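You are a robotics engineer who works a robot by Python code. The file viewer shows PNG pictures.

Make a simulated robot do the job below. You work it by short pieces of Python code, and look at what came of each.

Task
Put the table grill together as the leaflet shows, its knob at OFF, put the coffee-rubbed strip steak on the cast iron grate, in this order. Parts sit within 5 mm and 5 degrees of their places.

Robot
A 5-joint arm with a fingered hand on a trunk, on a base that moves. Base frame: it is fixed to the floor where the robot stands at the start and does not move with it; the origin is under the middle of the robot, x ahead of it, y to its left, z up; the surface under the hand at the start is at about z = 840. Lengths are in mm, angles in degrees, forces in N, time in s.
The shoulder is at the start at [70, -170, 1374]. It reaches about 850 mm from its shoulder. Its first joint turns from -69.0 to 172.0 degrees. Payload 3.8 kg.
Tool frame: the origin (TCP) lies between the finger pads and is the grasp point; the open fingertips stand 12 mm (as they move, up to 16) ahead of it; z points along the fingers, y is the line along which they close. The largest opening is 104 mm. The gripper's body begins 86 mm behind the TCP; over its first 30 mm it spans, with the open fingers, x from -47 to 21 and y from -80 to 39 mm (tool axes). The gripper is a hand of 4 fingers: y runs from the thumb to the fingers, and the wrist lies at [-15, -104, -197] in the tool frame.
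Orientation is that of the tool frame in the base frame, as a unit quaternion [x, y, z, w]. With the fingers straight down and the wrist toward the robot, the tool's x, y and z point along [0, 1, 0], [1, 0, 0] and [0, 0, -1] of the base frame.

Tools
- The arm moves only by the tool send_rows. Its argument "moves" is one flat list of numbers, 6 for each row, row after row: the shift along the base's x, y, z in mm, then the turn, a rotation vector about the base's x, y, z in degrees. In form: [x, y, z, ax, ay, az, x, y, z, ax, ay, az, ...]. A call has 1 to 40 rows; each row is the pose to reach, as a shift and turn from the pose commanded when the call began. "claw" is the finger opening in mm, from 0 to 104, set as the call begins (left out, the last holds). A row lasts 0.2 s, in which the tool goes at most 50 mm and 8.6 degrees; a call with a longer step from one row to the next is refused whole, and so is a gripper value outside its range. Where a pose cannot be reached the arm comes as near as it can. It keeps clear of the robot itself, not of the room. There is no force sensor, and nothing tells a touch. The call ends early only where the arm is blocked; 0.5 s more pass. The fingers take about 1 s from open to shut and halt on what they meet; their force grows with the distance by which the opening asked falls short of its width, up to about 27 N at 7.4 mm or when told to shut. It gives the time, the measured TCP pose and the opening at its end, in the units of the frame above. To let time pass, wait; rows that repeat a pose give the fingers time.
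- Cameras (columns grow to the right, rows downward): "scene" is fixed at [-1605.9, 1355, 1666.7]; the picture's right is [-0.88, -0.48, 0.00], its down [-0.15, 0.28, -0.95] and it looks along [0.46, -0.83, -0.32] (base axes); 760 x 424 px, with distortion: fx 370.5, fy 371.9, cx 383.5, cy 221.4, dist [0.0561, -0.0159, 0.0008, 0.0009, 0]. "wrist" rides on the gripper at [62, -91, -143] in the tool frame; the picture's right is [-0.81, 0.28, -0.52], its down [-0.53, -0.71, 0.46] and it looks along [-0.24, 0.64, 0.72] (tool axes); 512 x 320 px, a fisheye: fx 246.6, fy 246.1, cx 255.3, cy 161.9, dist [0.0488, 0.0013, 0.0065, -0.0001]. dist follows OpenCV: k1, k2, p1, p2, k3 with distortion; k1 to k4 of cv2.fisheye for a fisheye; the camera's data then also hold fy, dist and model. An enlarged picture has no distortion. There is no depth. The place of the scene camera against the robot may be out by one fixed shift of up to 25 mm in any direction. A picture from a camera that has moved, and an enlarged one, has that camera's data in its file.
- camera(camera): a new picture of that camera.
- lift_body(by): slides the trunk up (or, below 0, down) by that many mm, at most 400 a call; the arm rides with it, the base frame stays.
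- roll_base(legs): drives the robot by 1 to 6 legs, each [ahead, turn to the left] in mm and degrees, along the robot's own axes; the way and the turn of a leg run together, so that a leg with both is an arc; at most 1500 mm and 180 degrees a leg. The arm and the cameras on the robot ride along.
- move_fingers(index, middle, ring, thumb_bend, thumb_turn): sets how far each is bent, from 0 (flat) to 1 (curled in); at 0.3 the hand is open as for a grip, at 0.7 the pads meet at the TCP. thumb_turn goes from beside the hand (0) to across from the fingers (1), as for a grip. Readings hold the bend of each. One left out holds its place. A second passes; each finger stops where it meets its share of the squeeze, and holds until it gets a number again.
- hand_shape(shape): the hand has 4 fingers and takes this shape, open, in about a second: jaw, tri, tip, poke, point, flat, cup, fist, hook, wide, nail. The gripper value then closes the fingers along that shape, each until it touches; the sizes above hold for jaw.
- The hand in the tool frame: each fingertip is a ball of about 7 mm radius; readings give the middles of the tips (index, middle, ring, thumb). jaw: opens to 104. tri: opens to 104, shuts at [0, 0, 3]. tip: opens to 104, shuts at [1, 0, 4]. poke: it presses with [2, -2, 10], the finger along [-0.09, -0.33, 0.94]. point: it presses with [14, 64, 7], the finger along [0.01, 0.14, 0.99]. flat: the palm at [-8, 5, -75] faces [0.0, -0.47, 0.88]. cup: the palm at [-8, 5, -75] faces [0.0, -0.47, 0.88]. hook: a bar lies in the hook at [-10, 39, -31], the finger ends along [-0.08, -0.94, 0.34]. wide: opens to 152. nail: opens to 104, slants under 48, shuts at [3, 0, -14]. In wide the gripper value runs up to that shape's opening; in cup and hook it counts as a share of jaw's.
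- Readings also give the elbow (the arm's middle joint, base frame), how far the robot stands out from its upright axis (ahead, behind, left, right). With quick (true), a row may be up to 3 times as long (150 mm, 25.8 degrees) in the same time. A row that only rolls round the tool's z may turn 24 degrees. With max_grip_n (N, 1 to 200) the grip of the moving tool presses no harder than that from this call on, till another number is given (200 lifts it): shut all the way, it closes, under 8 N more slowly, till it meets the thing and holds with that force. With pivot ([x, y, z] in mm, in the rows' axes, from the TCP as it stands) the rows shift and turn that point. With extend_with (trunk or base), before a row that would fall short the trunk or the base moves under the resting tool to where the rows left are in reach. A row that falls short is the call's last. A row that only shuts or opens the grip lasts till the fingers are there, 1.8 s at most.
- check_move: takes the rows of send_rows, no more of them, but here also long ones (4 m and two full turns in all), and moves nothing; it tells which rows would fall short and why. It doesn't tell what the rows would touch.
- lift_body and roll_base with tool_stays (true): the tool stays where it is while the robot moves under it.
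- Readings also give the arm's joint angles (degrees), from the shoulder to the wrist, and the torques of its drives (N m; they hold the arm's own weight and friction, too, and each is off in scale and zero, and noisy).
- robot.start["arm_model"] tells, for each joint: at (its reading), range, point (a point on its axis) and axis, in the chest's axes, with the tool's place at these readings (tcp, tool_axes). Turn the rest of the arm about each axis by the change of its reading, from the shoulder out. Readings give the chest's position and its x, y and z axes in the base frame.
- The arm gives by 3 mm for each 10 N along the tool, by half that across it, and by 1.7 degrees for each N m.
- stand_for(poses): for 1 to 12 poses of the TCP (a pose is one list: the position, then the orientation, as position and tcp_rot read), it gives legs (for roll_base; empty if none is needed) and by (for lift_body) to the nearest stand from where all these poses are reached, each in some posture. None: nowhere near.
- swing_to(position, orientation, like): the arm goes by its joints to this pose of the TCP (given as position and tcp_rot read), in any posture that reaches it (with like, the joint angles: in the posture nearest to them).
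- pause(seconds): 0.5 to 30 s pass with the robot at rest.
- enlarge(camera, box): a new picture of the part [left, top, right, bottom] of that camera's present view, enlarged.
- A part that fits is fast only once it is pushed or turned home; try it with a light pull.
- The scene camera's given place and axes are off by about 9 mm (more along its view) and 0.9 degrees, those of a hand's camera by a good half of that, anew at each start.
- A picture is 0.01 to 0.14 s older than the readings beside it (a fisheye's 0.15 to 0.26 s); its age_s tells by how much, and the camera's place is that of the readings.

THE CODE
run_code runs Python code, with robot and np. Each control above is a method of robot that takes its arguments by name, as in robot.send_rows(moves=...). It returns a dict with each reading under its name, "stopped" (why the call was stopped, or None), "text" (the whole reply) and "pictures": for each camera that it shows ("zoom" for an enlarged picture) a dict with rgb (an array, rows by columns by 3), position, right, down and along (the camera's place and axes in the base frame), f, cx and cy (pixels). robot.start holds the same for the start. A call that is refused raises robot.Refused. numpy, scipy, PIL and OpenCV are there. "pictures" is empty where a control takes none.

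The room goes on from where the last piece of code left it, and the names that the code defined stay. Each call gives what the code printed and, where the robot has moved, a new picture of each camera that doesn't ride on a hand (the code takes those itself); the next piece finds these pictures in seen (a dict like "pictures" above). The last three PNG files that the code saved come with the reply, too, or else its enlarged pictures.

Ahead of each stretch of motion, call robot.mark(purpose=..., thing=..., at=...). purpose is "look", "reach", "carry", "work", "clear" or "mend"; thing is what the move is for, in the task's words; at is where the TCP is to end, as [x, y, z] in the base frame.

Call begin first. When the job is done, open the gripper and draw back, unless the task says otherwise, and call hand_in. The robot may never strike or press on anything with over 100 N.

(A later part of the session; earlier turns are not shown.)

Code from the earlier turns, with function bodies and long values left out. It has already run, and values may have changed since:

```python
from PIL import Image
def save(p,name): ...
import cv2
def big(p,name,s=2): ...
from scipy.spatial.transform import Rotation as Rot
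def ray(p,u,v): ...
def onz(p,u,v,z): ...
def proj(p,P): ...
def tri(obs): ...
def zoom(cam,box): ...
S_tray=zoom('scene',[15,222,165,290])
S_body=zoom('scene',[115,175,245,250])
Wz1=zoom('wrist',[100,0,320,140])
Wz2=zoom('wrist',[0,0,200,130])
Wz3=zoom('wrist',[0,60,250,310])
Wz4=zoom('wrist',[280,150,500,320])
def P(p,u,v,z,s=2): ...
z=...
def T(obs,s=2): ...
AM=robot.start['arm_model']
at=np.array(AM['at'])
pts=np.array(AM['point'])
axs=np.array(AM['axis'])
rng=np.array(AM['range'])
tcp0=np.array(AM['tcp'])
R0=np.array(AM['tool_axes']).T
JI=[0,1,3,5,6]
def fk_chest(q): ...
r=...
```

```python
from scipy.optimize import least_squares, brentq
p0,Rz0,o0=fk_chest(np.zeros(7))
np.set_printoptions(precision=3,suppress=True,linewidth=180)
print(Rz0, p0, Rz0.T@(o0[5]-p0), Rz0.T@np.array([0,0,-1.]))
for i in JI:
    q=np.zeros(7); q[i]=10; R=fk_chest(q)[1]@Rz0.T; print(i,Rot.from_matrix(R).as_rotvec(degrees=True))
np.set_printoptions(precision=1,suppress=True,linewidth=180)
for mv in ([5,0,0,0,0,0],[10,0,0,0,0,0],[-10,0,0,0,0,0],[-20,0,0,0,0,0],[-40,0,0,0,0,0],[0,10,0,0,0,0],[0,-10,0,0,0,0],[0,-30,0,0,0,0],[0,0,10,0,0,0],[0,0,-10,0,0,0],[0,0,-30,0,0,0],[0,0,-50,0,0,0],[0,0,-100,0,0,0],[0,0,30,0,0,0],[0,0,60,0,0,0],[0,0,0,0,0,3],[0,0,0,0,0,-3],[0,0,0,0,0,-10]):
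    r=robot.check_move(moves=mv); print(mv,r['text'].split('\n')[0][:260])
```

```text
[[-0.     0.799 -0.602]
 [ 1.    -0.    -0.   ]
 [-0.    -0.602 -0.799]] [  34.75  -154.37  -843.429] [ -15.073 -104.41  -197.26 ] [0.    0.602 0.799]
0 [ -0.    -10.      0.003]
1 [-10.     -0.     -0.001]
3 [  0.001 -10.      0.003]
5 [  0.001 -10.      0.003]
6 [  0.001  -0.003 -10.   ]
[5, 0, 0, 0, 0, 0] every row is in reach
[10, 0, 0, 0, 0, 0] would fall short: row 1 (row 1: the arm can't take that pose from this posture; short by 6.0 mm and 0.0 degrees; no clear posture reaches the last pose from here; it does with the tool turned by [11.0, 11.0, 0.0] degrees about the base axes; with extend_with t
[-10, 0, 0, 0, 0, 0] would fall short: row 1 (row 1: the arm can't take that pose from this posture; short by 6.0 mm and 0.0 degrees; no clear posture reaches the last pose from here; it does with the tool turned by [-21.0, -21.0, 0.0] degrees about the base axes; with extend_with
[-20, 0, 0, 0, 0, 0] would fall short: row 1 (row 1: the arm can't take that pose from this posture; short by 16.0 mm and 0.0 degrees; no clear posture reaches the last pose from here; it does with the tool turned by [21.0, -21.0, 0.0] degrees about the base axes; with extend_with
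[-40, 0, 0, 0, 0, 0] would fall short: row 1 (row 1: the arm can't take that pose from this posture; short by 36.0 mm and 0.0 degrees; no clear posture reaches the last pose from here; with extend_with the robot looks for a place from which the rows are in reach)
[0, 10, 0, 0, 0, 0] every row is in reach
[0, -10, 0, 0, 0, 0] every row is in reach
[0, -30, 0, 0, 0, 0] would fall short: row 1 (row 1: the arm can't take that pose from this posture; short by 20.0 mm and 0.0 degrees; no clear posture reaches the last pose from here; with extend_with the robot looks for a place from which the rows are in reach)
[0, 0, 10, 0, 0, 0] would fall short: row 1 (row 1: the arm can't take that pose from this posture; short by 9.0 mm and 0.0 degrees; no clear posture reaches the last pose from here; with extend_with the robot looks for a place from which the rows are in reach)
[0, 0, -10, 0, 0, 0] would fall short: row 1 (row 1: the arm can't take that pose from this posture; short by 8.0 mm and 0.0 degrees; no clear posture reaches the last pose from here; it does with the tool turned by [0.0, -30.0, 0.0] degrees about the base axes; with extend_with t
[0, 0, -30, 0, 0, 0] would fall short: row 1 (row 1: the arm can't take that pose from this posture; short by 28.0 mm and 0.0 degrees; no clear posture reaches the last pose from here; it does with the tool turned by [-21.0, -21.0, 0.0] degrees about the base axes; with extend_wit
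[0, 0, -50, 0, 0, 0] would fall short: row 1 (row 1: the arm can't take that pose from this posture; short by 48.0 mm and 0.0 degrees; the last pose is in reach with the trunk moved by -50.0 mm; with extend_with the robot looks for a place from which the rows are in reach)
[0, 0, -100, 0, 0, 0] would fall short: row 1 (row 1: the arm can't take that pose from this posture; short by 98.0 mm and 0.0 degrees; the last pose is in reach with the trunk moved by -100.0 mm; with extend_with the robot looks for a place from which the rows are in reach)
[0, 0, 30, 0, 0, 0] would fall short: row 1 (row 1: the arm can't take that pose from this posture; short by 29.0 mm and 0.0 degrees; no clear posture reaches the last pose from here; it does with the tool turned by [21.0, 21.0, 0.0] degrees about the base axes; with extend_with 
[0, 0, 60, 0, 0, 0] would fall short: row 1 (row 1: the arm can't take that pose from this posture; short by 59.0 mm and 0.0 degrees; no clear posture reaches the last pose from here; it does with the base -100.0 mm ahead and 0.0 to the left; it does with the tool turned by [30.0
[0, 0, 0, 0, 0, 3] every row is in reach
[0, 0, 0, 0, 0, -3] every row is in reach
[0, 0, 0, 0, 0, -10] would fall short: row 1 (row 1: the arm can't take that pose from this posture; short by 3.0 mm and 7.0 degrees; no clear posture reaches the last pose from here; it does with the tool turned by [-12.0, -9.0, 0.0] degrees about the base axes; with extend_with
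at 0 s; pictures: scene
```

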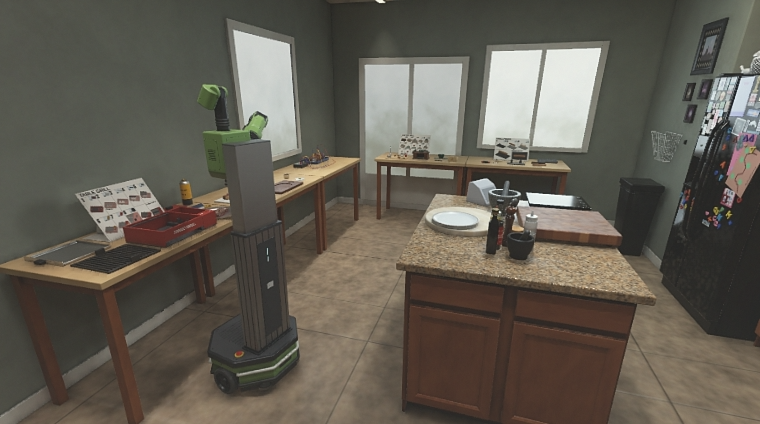

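```python
def Ry(a): c,s=np.cos(a),np.sin(a); return np.array([[c,0,s],[0,1,0],[-s,0,c]])
def Rx(a): c,s=np.cos(a),np.sin(a); return np.array([[1,0,0],[0,c,-s],[0,s,c]])
def Rz(a): c,s=np.cos(a),np.sin(a); return np.array([[c,-s,0],[s,c,0],[0,0,1]])
D=np.radians
SH=np.array([69.9,-169.2,0.1]); EL=o0[3]-SH; EL[1]=0; FO=o0[5]-o0[3]; FO[1]=0; HT=p0-o0[5]
def fk5(q):
    # q: 5 joint angles in deg -> tcp, R, elbow, wrist (chest frame)
    a=D(np.array(q,float))
    R1=Ry(-a[0])@Rx(-a[1]); E=SH+R1@EL
    R2=R1@Ry(-a[2]); W=E+R2@FO
    R3=R2@Ry(-a[3])@Rz(-a[4])
    return W+R3@HT,R3@Rz0,E,W
print(fk5(at[JI]))
LO=rng[JI,0];HI=rng[JI,1]
def fkw(q,b):
    # b = x,y,heading,chest z
    p,R,E,W=fk5(q); B=Rz(D(b[2])); t=np.array([b[0],b[1],b[3]])
    return B@p+t,B@R,B@E+t,B@W+t
aT=Rz0.T@np.array([0,0,-1.]); wT=-Rz0.T@HT
def ik_h(p,R,b,hs=np.arange(700,1490,10.)):
    """all (q,h) that reach p,R with base b=(x,y,heading)"""
    B=Rz(D(b[2])); pc=B.T@(np.array(p,float)-np.array([b[0],b[1],0])); Rc=B.T@R
    W=pc+Rc@wT; a=Rc@aT; sols=[]
    def geo(h,s1,s2):
        d=W-SH-np.array([0,0,h]); n=np.cross(d,a); n=s1*n/(np.linalg.norm(n)+1e-12)   # n = R1 y
        x=np.array([n[2],0,-n[0]]); x=s2*x/(np.linalg.norm(x)+1e-12)
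        R1=np.stack([x,n,np.cross(x,n)],1)
        f=R1.T@d-EL
        return np.linalg.norm(f)-np.linalg.norm(FO),R1,f
    for s1 in (1,-1):
      for s2 in (1,-1):
        v=[geo(h,s1,s2)[0] for h in hs]
        for i in range(len(hs)-1):
            if v[i]*v[i+1]<0:
                h=brentq(lambda h:geo(h,s1,s2)[0],hs[i],hs[i+1])
                e,R1,f=geo(h,s1,s2)
                if abs(e)>0.5: continue
                q1=np.arctan2(R1[2,0],R1[0,0]); q2=np.arctan2(R1[1,2],R1[1,1])
                q4=np.arctan2(f[0],-f[2])-np.arctan2(FO[0],-FO[2])
                R2=R1@Ry(-q4); M=R2.T@Rc@Rz0.T
                q6=np.arctan2(-M[0,2],M[2,2]); q7=np.arctan2(-M[1,0],M[1,1])
                q=(np.degrees([q1,q2,q4,q6,q7])+180)%360-180
                if np.all(q>=LO) and np.all(q<=HI): sols.append((q,h))
    return sols
def Rdown(yaw): # tool y along heading yaw
    return Rz(D(yaw))@np.array([[0,1,0],[1,0,0],[0,0,-1.]])
print(ik_h([482.4,-365.6,1028.1],Rdown(0),(0,0,0)))
for yaw in (0,30,60,90,120,180,-30,-60,-90):
    print('yaw',yaw)
    for y in (300,150,0,-100,-250,-400,-550,-700):
        s=''
        for x in (0,150,300,400,500,600,700):
            so=ik_h([x,y,0],Rdown(yaw),(0,0,0),np.arange(100,800,20.))
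            s+=' %-24s'%(','.join('%d(%d/%d)'%(h,q[0],q[1]) for q,h in so))
        print('%5d'%y,s)
```

```text
390(-60/122)             270(-42/134)                                                                                       
 -400                                                                             354(-60/123)                                                                                       
 -550                                                                             261(-64/120)                                                                                       
 -700                                                                                                                                                                                
yaw 120
  300                                                                                                                                                                                
  150                                                                                                                                                                                
    0                                                                                                                                                                                
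 -100                                                                                                                                                                                
 -250                                                    393(-65/139)             234(-43/146)                                                                                       
 -400                                                                                                                                                                                
 -550                                                                                                                                                                                
 -700                                                                                                                                                                                
yaw 180
  300                                                                                                                                                                                
  150                                                                                                                                                                                
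    0                                                                                                      457(53/-17)                                                               
 -100                                                                                                                                                                                
 -250                                                                                                                                                                                
 -400                                                                                                                                                                                
 -550                                                                             460(52/35)                                                                                         
 -700                                                                                                                                                                                
yaw -30
  300                                                                                                                                                                                
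  150                                                                                                                                                                                
    0                                                                                                                                                                                
 -100                                                                                                                                                                                
 -250                                                                                                                                                                                
 -400                                                    443(-52/76),584(-31/36)  708(1/20),744(21/17)                              604(45/17)               103(71/21),452(51/18)   
 -550  692(-28/33)              655(-36/41)              491(-53/78)              429(-61/105)                                                                                       
 -700  540(-43/53)              520(-48/65)              434(-56/87)              367(-61/103)                                                                                       
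yaw -60
  300                                                                                                                                                                                
  150                                                                                                                                                                                
    0                                                                                                                                                                                
 -100                                                                                                                                                                                
 -250                                                                                                                                                                                
 -400                                                    472(-31/44)              453(-9/35)               341(16/31)                                                                
 -550                                                                             642(6/32)                575(22/31)               143(60/38),413(39/32)                            
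 -700  605(-35/47)              523(-55/69)                                                                                                                                          
yaw -90
  300                                                                                                                                                                                
  150                                                                                                                                                                                
    0                                                                                                                                                                                
 -100                                                                                                                                                                                
 -250                                                                                                                                                                                
 -400                           457(-54/52)              436(-18/38)                                                                                                                 
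 -550                           614(-37/43)              606(-11/37)              540(4/37)                358(26/40)                                                                
 -700                                                                             530(36/43)
at 0 s; pictures: none, as the robot has not moved
```

```python
z1=zoom('scene',[170,70,330,260]); big(z1,'a.png')
z2=zoom('scene',[150,240,420,424]); big(z2,'b.png')
z3=zoom('scene',[190,160,260,215]); big(z3,'c.png')
print(z1['rgb'].shape,z2['rgb'].shape,z3['rgb'].shape)
```

```text
(422, 760, 3) (422, 760, 3) (422, 760, 3)
at 0 s; pictures: a.png, b.png, c.png
```

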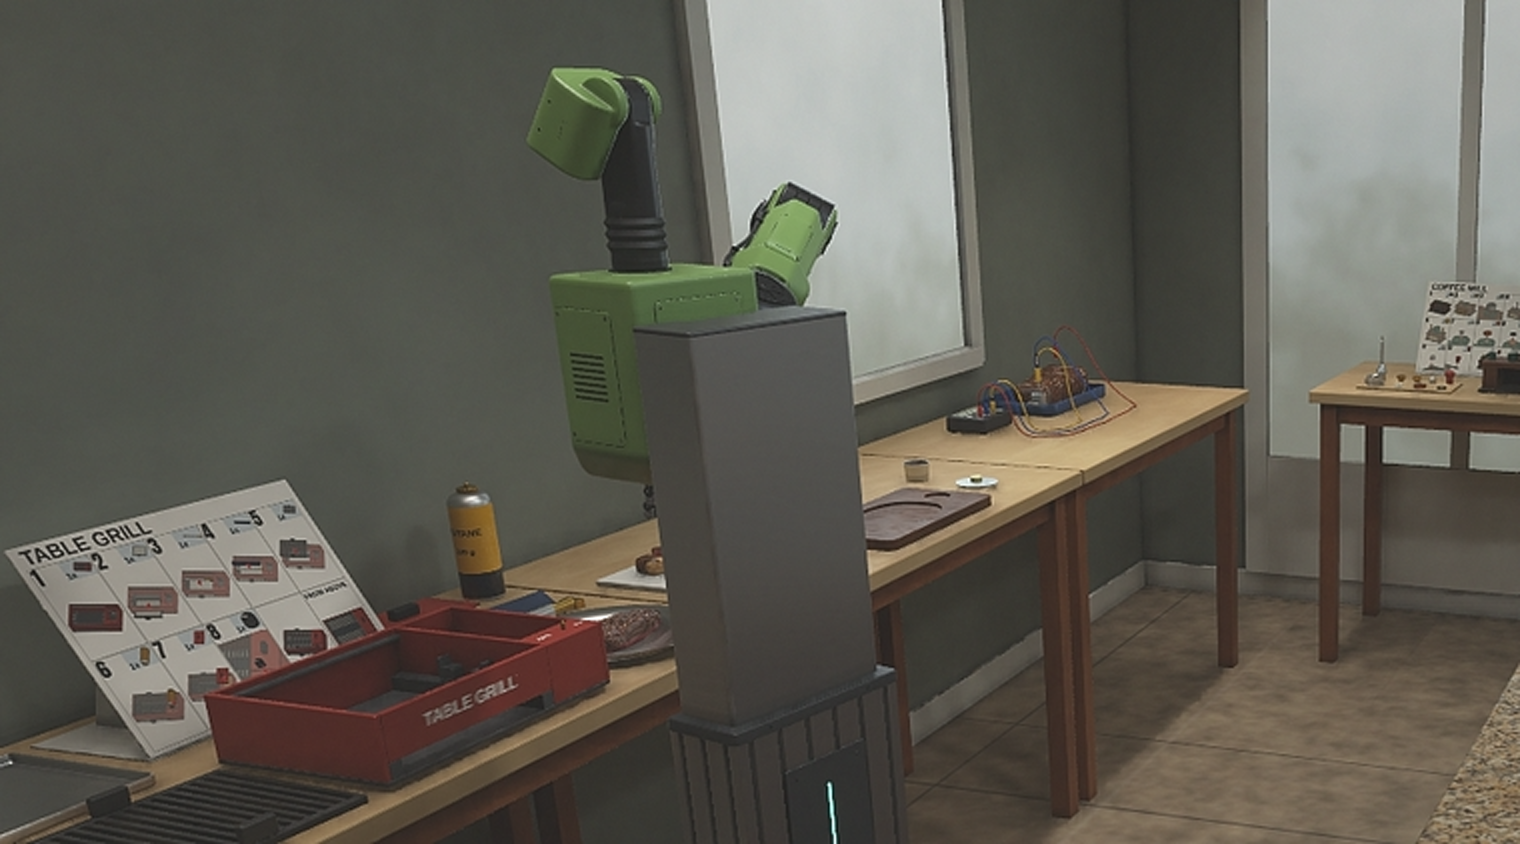

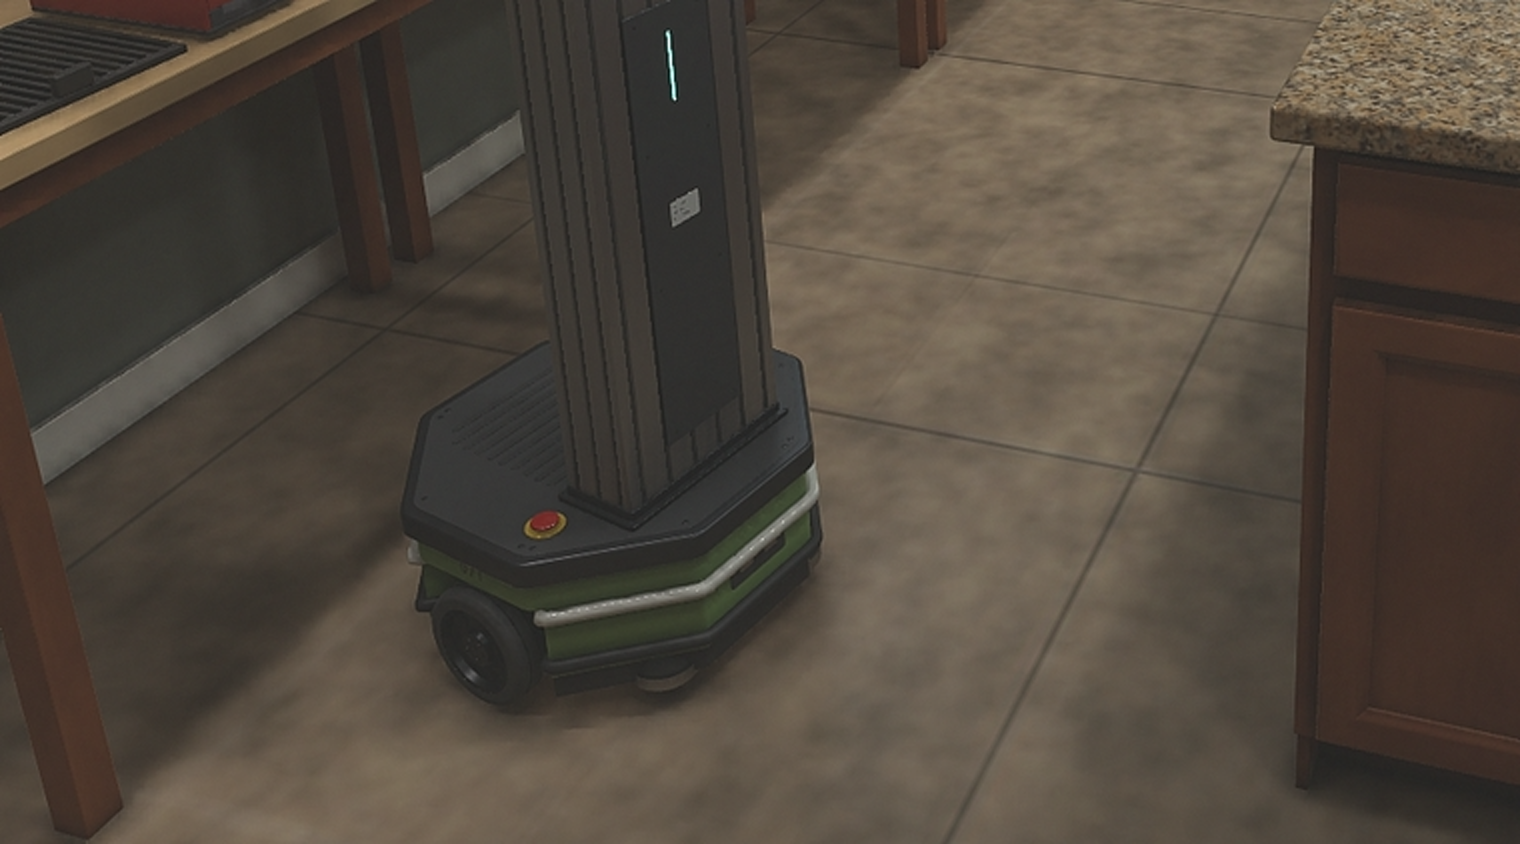

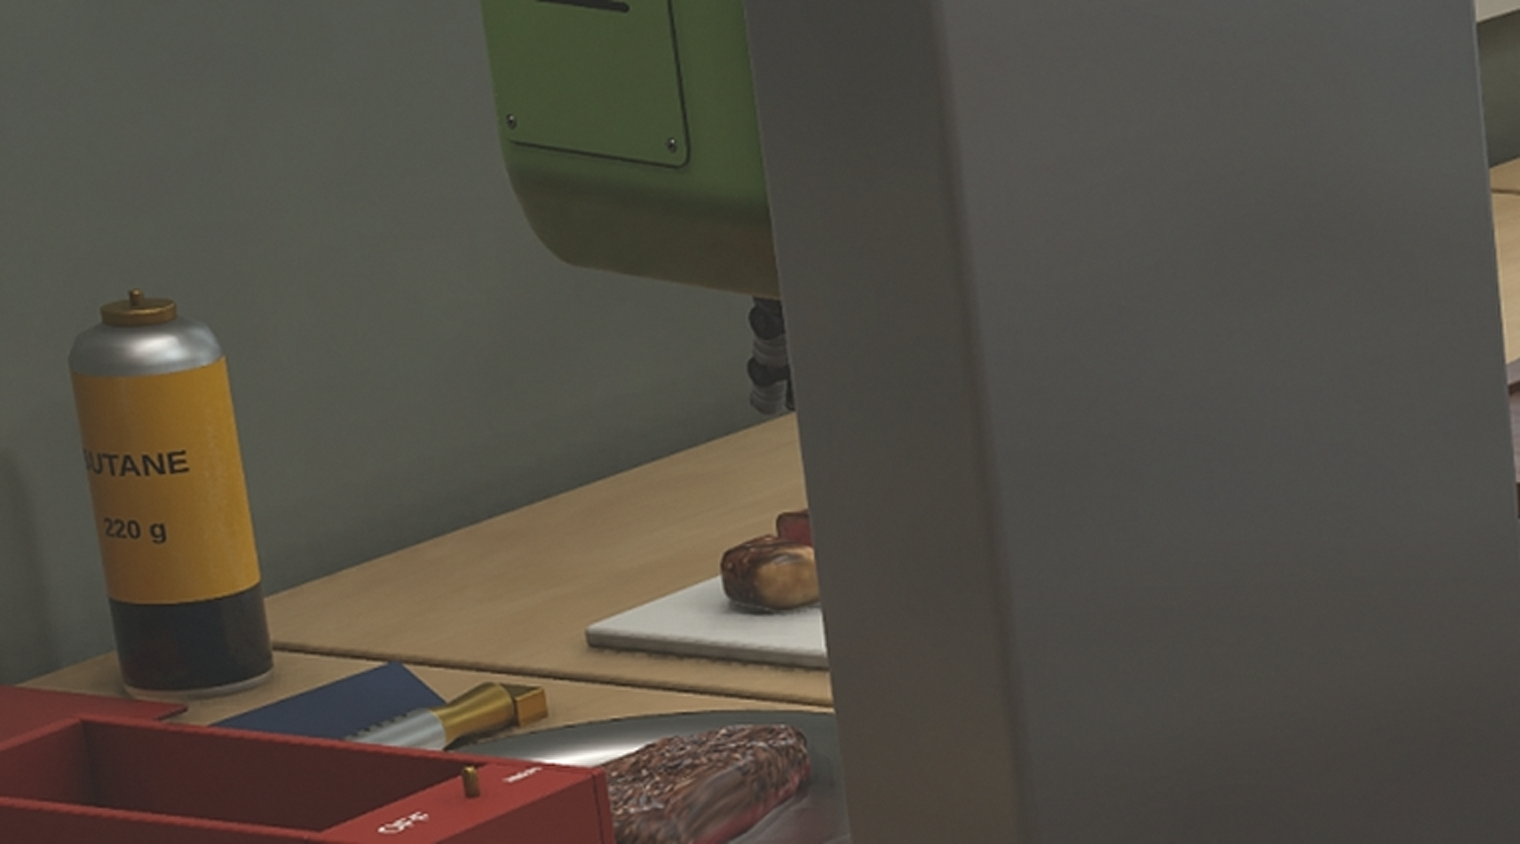

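```python
def px(u,v,s=2): return (u+.5)/s-.5,(v+.5)/s-.5
def corr(p,x):
    Rr=Rot.from_rotvec(np.radians(x[:3])).as_matrix(); q=dict(p)
    for k in ('right','down','along'): q[k]=Rr@np.array(p[k])
    q['position']=np.array(p['position'])+x[3:6]; return q
known=[([894.4,-287.7,843],z3,186,706),([375.8,-123,840],S_body,1158,552),([540.2,-359.3,1025.2],z3,765,397)]
pairs=[((Wz1,948,325),(z3,136,292)),((Wz2,625,730),(z3,82,718)),((Wz2,880,283),(S_body,335,36))]
def res(x):
    r=[]
    for X,p,u,v in known:
        o,d=ray(corr(p,x),*px(u,v)); r+=list(np.cross(np.array(X)-o,d)/3)
    for a,b in pairs:
        r.append(tri([(a[0],*px(*a[1:])),(corr(b[0],x),*px(*b[1:]))])[1][0]/2)
    return r+list(x[:3]/0.9)+list(x[3:]/15)
xs=least_squares(res,np.zeros(6)).x; print(np.round(xs,2),np.round(res(xs),1))
TH=13.0
def tb(p): return Rz(D(-TH))@np.array(p,float)
def bt(p): return Rz(D(TH))@np.array(p,float)
def SP(p,u,v,z): return tb(onz(corr(p,xs),*px(u,v),z))
for n,(u,v,z) in dict(tray_bl=(97,466,840),tray_fl=(490,528,840),tray_fr=(962,330,840),tray_br=(612,256,853),hand=(250,465,862),grate_bl=(556,530,840),grate_fl=(942,610,840),grate_fr=(1475,372,840),table_c=(865,712,840),body_bl=(1115,278,840),leaf=(953,272,840),leafb=(664,240,840)).items():
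    print(n,SP(S_tray,u,v,z))
for n,(u,v,z) in dict(body_bl=(168,755,840),body_fl=(600,810,840),body_fr=(1158,552,840),can=(838,325,840)).items():
    print(n,SP(S_body,u,v,z))
for n,(u,v,z) in dict(legfl=(90,838,0),island_foot=(1300,785,0),island_top=(1272,110,900),island_top2=(1330,0,900),wall=(45,485,0),wall2=(345,280,0),leg_b=(368,292,0),leg_f2=(915,66,0),wheel=(490,705,0)).items():
    print(n,SP(z2,u,v,z))
for a,b in pairs: print(tb(tri([(a[0],*px(*a[1:])),(corr(b[0],xs),*px(*b[1:]))])[0]))
```

```text
[  0.7   0.7  -0.6 -15.    4.7 -10.6] [-0.1 -0.  -0.2 -0.8 -1.   0.   0.5  0.5  0.4  0.4  0.3  0.1  0.8  0.7 -0.7 -1.   0.3 -0.7]
tray_bl [881.3 490.3 840. ]
tray_fl [636.2 490.5 840. ]
tray_fr [638.4 252.6 840. ]
tray_br [874.  247.9 853. ]
hand [757.2 502.9 862. ]
grate_bl [605.2 484.  840. ]
grate_fl [363.5 498.7 840. ]
grate_fr [344.6 225.1 840. ]
table_c [309.7 579.6 840. ]
body_bl [624.4 176.3 840. ]
leaf [713.9 192.9 840. ]
leafb [904.6 199.5 840. ]
body_bl [621.8 177.7 840. ]
body_fl [359.8 176.4 840. ]
body_fr [ 346.7 -213.9  840. ]
can [ 850.7 -539.   840. ]
legfl [353.3 556.5   0. ]
island_foot [-964.6  115.6    0. ]
island_top [-925.6  158.5  900. ]
island_top2 [-923.5 -143.8  900. ]
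wall [950.5  69.    0. ]
wall2 [ 933.5 -532.     0. ]
leg_b [ 865.6 -509.2    0. ]
leg_f2 [  336.5 -1667.5     0. ]
wheel [ 41.2 263.3   0. ]
[ 843.6 -534.9 1032.9]
[ 600.3 -209.5  935.9]
[ 866.6 -220.6 1105.6]
at 0 s; pictures: none, as the robot has not moved
```

```python
def sample_down(N=60000,seed=0):
    rs=np.random.RandomState(seed); out=[]
    for _ in range(N):
        q1=rs.uniform(LO[0]+3,120); q2=rs.uniform(-10,HI[1]-3); q4=rs.uniform(12,HI[2]-5)
        R1=Ry(-D(q1))@Rx(-D(q2)); R2=R1@Ry(-D(q4)); g=R2.T@np.array([0,0,-1.])
        # a=(sin q6,0,-cos q6); a.g=0.799
        m=np.hypot(g[0],g[2])
        if m<0.80: continue
        ph=np.arctan2(g[0],-g[2])
        for s in (1,-1):
            q6=ph+s*np.arccos(0.7987/m); q6=(q6+np.pi)%(2*np.pi)-np.pi
            if abs(q6)>D(108): continue
            gg=Ry(-q6).T@g; z0=Rz0[:,2]
            q7=-(np.arctan2(gg[1],gg[0])-np.arctan2(z0[1],z0[0])); q7=(q7+np.pi)%(2*np.pi)-np.pi
            if abs(q7)>D(168): continue
            q=[q1,q2,q4,np.degrees(q6),np.degrees(q7)]
            p,R,E,W=fk5(q)
            out.append([*q,*p,np.degrees(np.arctan2(R[1,1],R[0,1])),*E,R[2,2]])
    return np.array(out)
SD=sample_down(); print(SD.shape,SD[:,-1].max())
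ok=(SD[:,7]<-280)&(SD[:,7]>-520)&(np.hypot(SD[:,5],SD[:,6])>330)&(SD[:,5]>-50)
A=SD[ok]
im=np.full((1000,1500,3),255,np.uint8)
def col(h,lo,hi): return tuple(int(c) for c in cv2.applyColorMap(np.uint8([[np.clip((h-lo)/(hi-lo),0,1)*255]]),cv2.COLORMAP_JET)[0,0][::-1])
for k in range(-1000,1001,100):
    for ox in (0,750):
        c=(0,0,0) if k==0 else (225,225,225)
        cv2.line(im,(ox,int(375-k*.375)),(ox+750,int(375-k*.375)),c,1); cv2.line(im,(int(ox+375-k*.375),0),(int(ox+375-k*.375),750),c,1)
for a in A:
    b=Rz(-D(a[8]))@np.array([-a[5],-a[6],0]); ox=0 if a[1]<65 else 750
    cv2.circle(im,(int(ox+375-b[1]*.375),int(375-b[0]*.375)),1,col(-a[8],-180,180),-1)
for k in range(-180,181,30):
    cv2.putText(im,str(k),(int(750+k*3.5),800),0,0.7,col(k,-180,180),2)
Image.fromarray(im[:830]).save('a.png')
```

```text
(32564, 13) -1.0000000249739853
at 0 s; pictures: a.png
```

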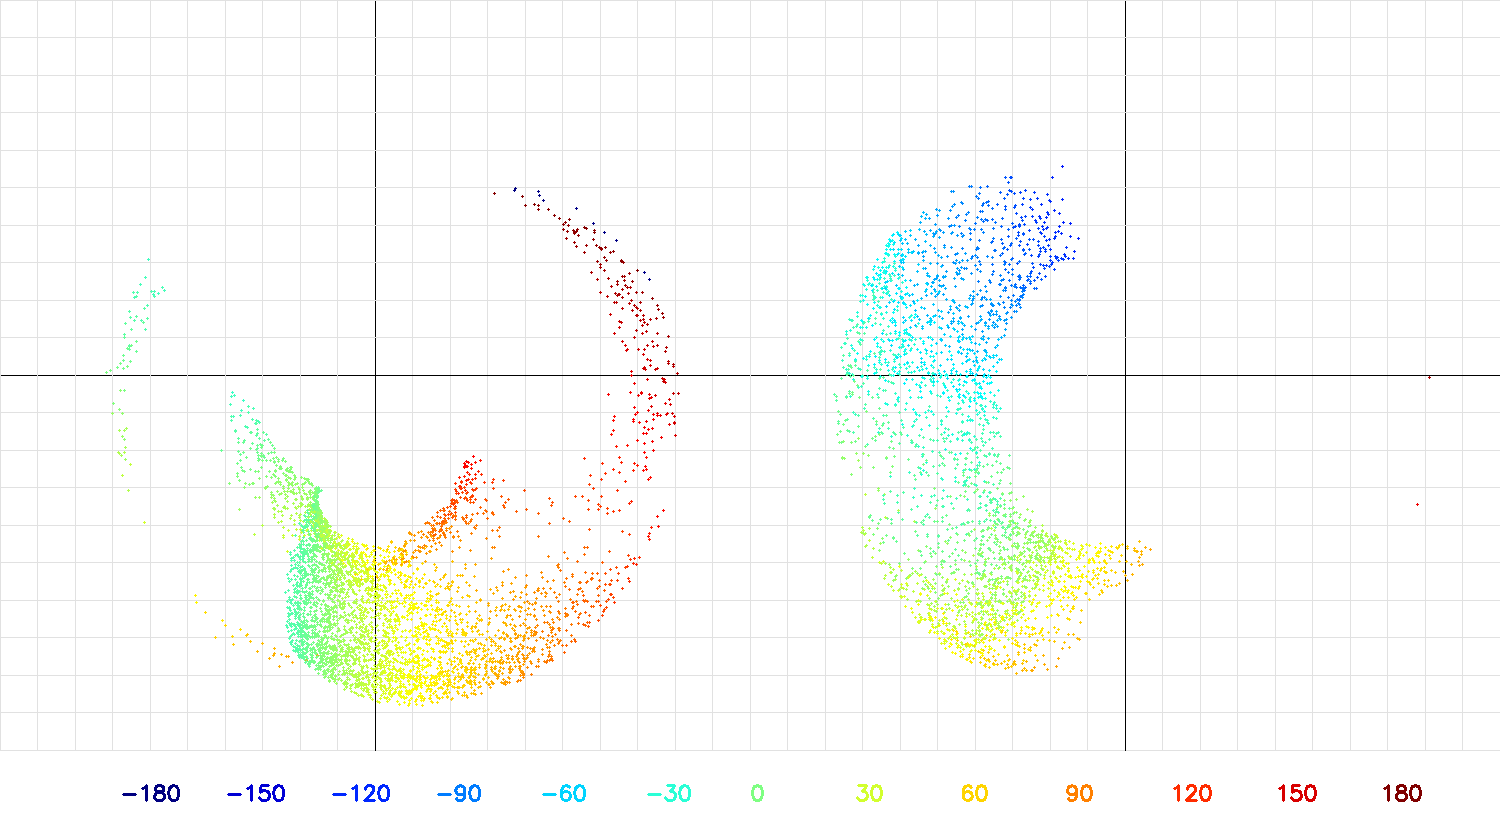

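```python
LOG=[]
def state(r):
    global ST
    ST=r; LOG.append({k:v for k,v in r.items() if k not in('pictures','text')}); return r
def cur():
    q=np.array(ST['joint angles'])[JI]; b=ST['robot x, y, heading']; c=ST['chest position']; ax=np.array(ST['chest axes'])
    return q,np.array([c[0],c[1],np.degrees(np.arctan2(ax[0][1],ax[0][0])),c[2]])
def pose(): return np.array(ST['position']),Rot.from_quat(ST['tcp_rot']).as_matrix()
def show():
    q,b=cur(); p,R=pose(); pm,Rm,E,W=fkw(q,b)
    print('t',ST['time_s'],'stopped',ST.get('stopped'),'| tcp(table)',tb(p),'w',ST['width'],'| base(table)',tb([b[0],b[1],b[3]]),'hd %.2f'%(b[2]-TH),'| q',q,'| model err',pm-p,np.round(Rot.from_matrix(Rm@R.T).as_rotvec(degrees=True),1))
robot.mark(purpose='look',thing='leaflet and table grill body',at=[600,83,1028])
r=state(robot.roll_base(legs=[[0,45]])); print(r['text']); show()
W1=robot.camera(camera='wrist')['pictures']['wrist']; big(W1,'a.png',3)
```

```text
time_s: 2.6
position: [599.2, 81.6, 1029.4]
tcp_rot: [0.383, 0.924, 0.0, 0.0]
width: 103.7
shape: jaw
bend: [0.3, 0.3, 0.3, 0.3, 0.97]
fingertips: [[6.3, 57.8, 2.9], [-11.6, 58.3, 3.8], [-28.2, 59.2, 0.1], [0.6, -59.1, 2.5]]
joint angles: [-53.1, 126.8, 0.0, 111.6, 0.0, -21.6, 126.8]
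joint torques: [13.21, 4.73, -0.96, -0.23, 0.06, -0.21, 0.07]
elbow: [488.6, -136.6, 1473.3]
trunk travel left (down, up): [-827.0, 113.0]
robot x, y, heading: [-2.5, -1.2, 45.3]
stands out: [559.0, 272.0, 309.0, 518.0]
chest position: [-0.6, -0.5, 1374.8]
chest axes: [[0.7083, 0.7059, 0.0003], [-0.7059, 0.7083, 0.0006], [0.0002, -0.0006, 1.0]]
t 2.6 stopped None | tcp(table) [ 602.2  -55.3 1029.4] w 103.7 | base(table) [  -0.7   -0.4 1374.8] hd 31.90 | q [-53.1 126.8 111.6 -21.6 126.8] | model err [-0.7  0.3 -0.7] [-0.1  0.1 -0.1]
at 3 s; pictures: scene, a.png
```

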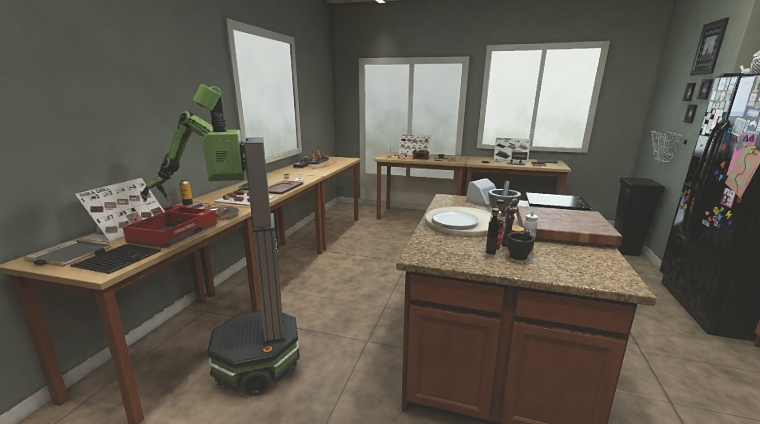

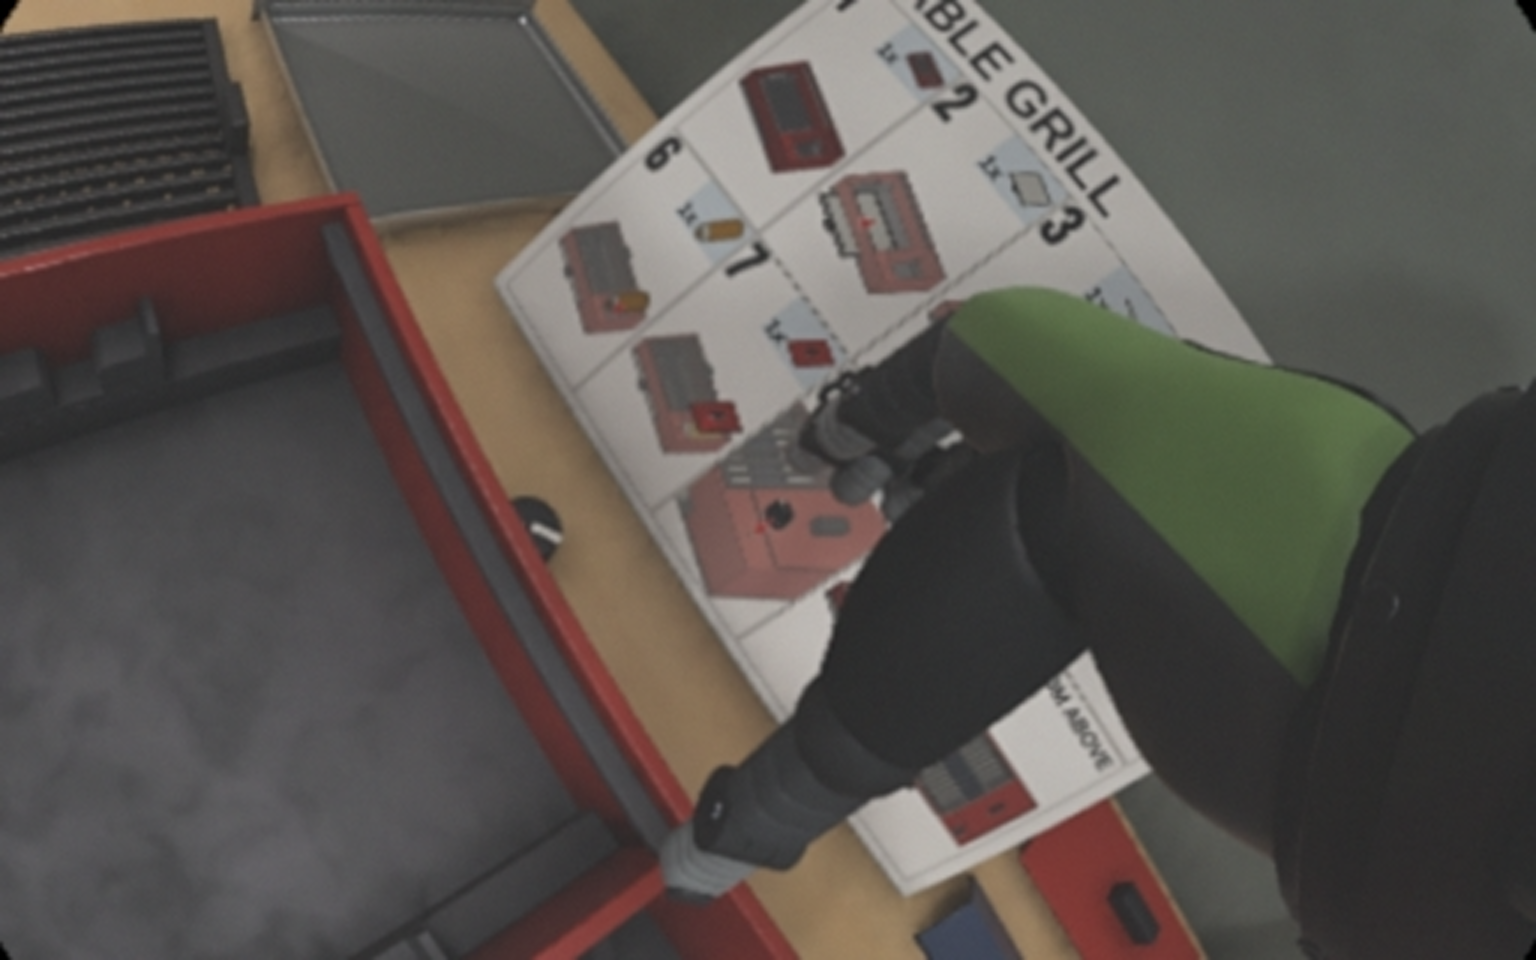

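```python
def upright(p,up=(0,0,1.)):
    # rotate a pinhole picture so that world 'up' is up; returns new picture dict
    r,d,a=[np.array(p[k]) for k in('right','down','along')]; up=np.array(up,float)
    nd=-(up-a*(up@a)); nd/=np.linalg.norm(nd); nr=np.cross(nd,a)
    K=np.array([[p['f'],0,p['cx']],[0,p['f'],p['cy']],[0,0,1.]])
    H=K@np.stack([nr,nd,a])@np.stack([r,d,a]).T@np.linalg.inv(K)
    q=dict(p); q['right']=nr;q['down']=nd
    q['rgb']=cv2.warpPerspective(np.asarray(p['rgb']).astype('uint8'),H,p['rgb'].shape[1::-1],flags=cv2.INTER_CUBIC); return q
def bright(p,g=0.7):
    q=dict(p); q['rgb']=(255*(np.asarray(p['rgb'])/255.)**g).astype('uint8'); return q
def tile(ps,name,cols=3,s=1):
    ims=[cv2.resize(np.asarray(p['rgb']).astype('uint8'),None,fx=s,fy=s,interpolation=cv2.INTER_CUBIC) for p in ps]
    while len(ims)%cols: ims.append(np.zeros_like(ims[0]))
    Image.fromarray(np.vstack([np.hstack(ims[i:i+cols]) for i in range(0,len(ims),cols)])).save(name)
def zc(u,v,h,cam='wrist'):
    return zoom(cam,[max(0,int(u-h)),max(0,int(v-h)),min(512,int(u+h)),min(320,int(v+h))])
ps=[upright(zc(u,v,h)) for u,v,h in ((264,39,26),(293,77,28),(202,93,26),(228,131,28),(262,170,36),(325,260,28))]
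tile(ps,'a.png')
W1a=zc(75,100,75); big(bright(W1a),'b.png')
W1b=zc(150,240,80); big(bright(W1b),'c.png')
W1c=zc(140,45,75); W1k=zc(178,175,25); W1d=zc(256,160,150)
```

```text
at 3 s; pictures: a.png, b.png, c.png
```

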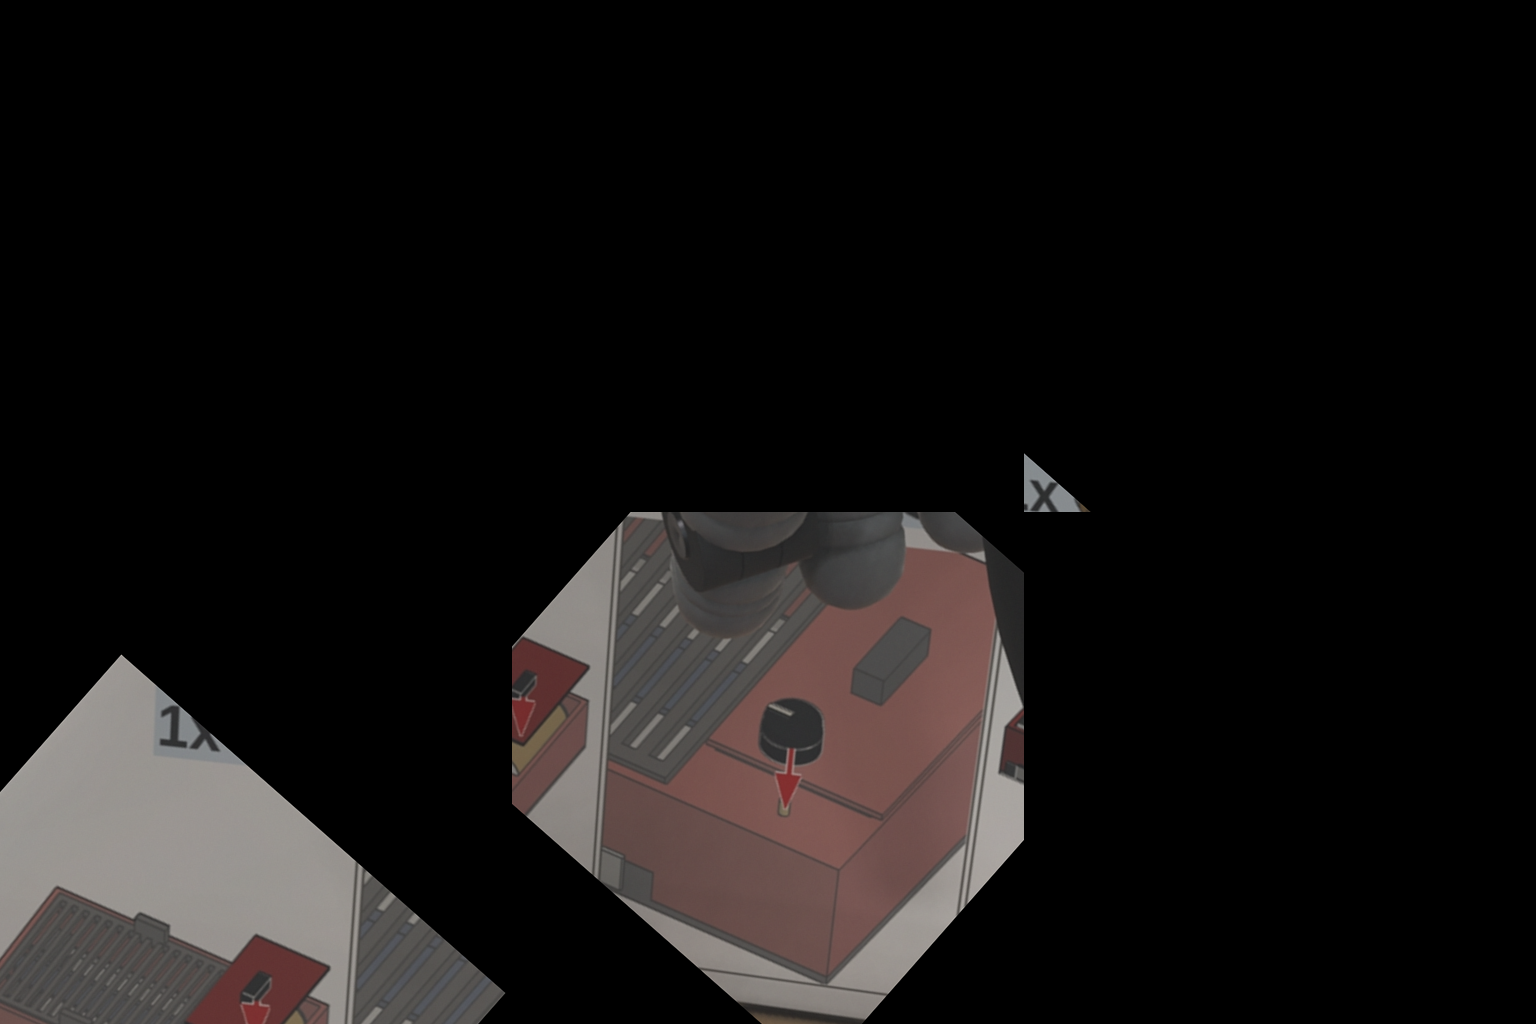

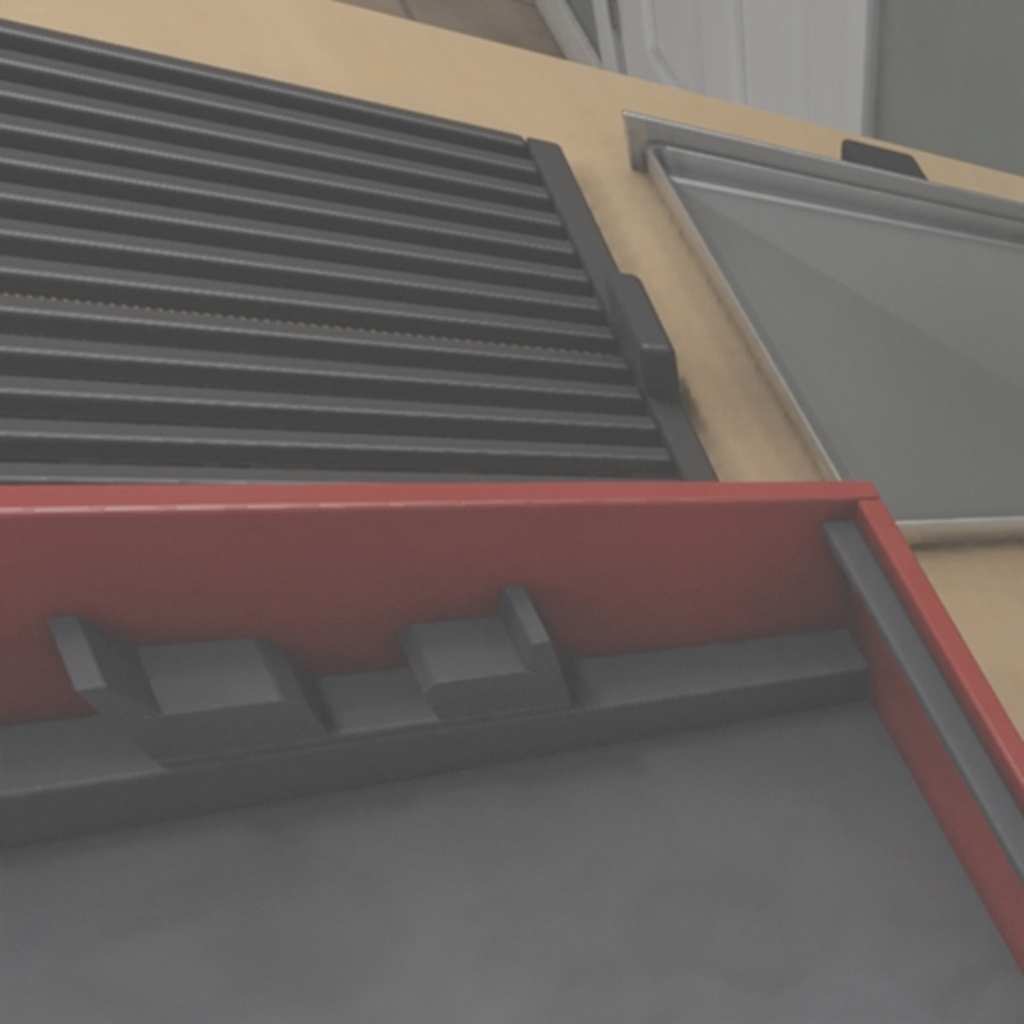

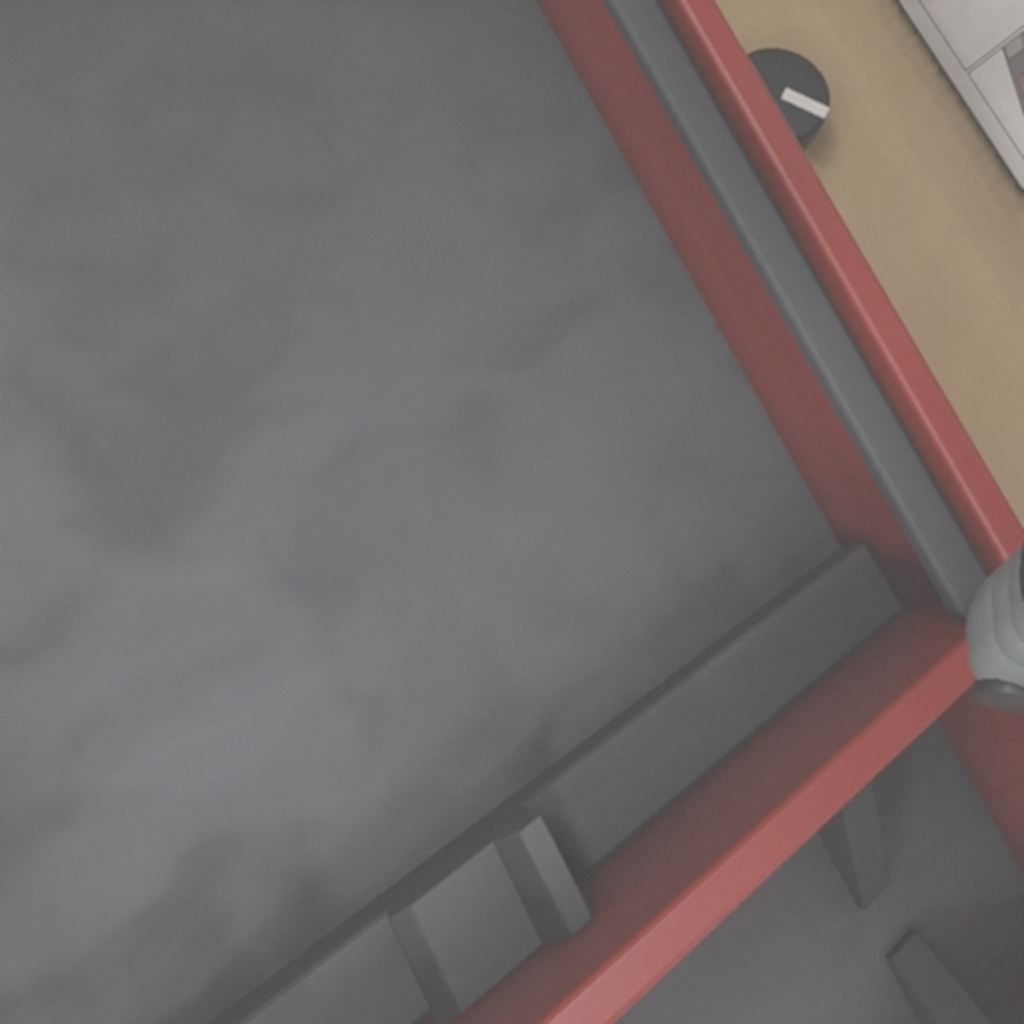

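```python
def ortho(p,o,ex,ey,w,h,s):
    # o: table-frame top-left; ex,ey table-frame directions (right, down); w,h in mm; s px/mm
    X,Y=np.meshgrid(np.arange(int(w*s))/s,np.arange(int(h*s))/s)
    Pt=np.array(o,float)+X[...,None]*np.array(ex,float)+Y[...,None]*np.array(ey,float)
    Pb=Pt.reshape(-1,3)@Rz(D(TH)).T
    uv=proj(p,Pb); bad=((Pb-p['position'])@p['along'])<1; uv[bad]=-99
    uv=uv.reshape(X.shape+(2,)).astype('float32')
    return cv2.remap(np.asarray(p['rgb']).astype('uint8'),uv[...,0],uv[...,1],cv2.INTER_CUBIC)
def zat(Pt,h,cam='wrist'):
    c=robot.camera(camera=cam)['pictures'][cam]
    u,v=proj(corr(c,xs) if cam=='scene' else c,bt(Pt))[0]
    H,Wd=c['rgb'].shape[:2]
    u=np.clip(u,h,Wd-h); v=np.clip(v,h,H-h)
    return zoom(cam,[int(u-h),int(v-h),int(u+h),int(v+h)])
up=np.array([867-716,0,1106-842.]); Lh=np.linalg.norm(up); up/=Lh
ims=[]
for p in ps:
    o,d=ray(p,256,256)
ps=[zc(u,v,h) for u,v,h in ((264,39,26),(293,77,28),(202,93,26),(228,131,28),(262,170,36),(325,260,28))]
for p in ps:
    o,d=ray(p,256,256); o=tb(o); d=tb(d); n=np.array([-up[2],0,up[0]])
    c=o+d*((np.array([716,0,842.])-o)@n)/(d@n)
    ims.append(dict(rgb=ortho(bright(p),c+np.array([0,50,0])+up*50,[0,-1,0],-up,100,100,5.1)))
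tile(ims,'a.png')
big(bright(W1c),'b.png')
big(bright(W1k),'c.png',1)
```

```text
at 3 s; pictures: a.png, b.png, c.png
```

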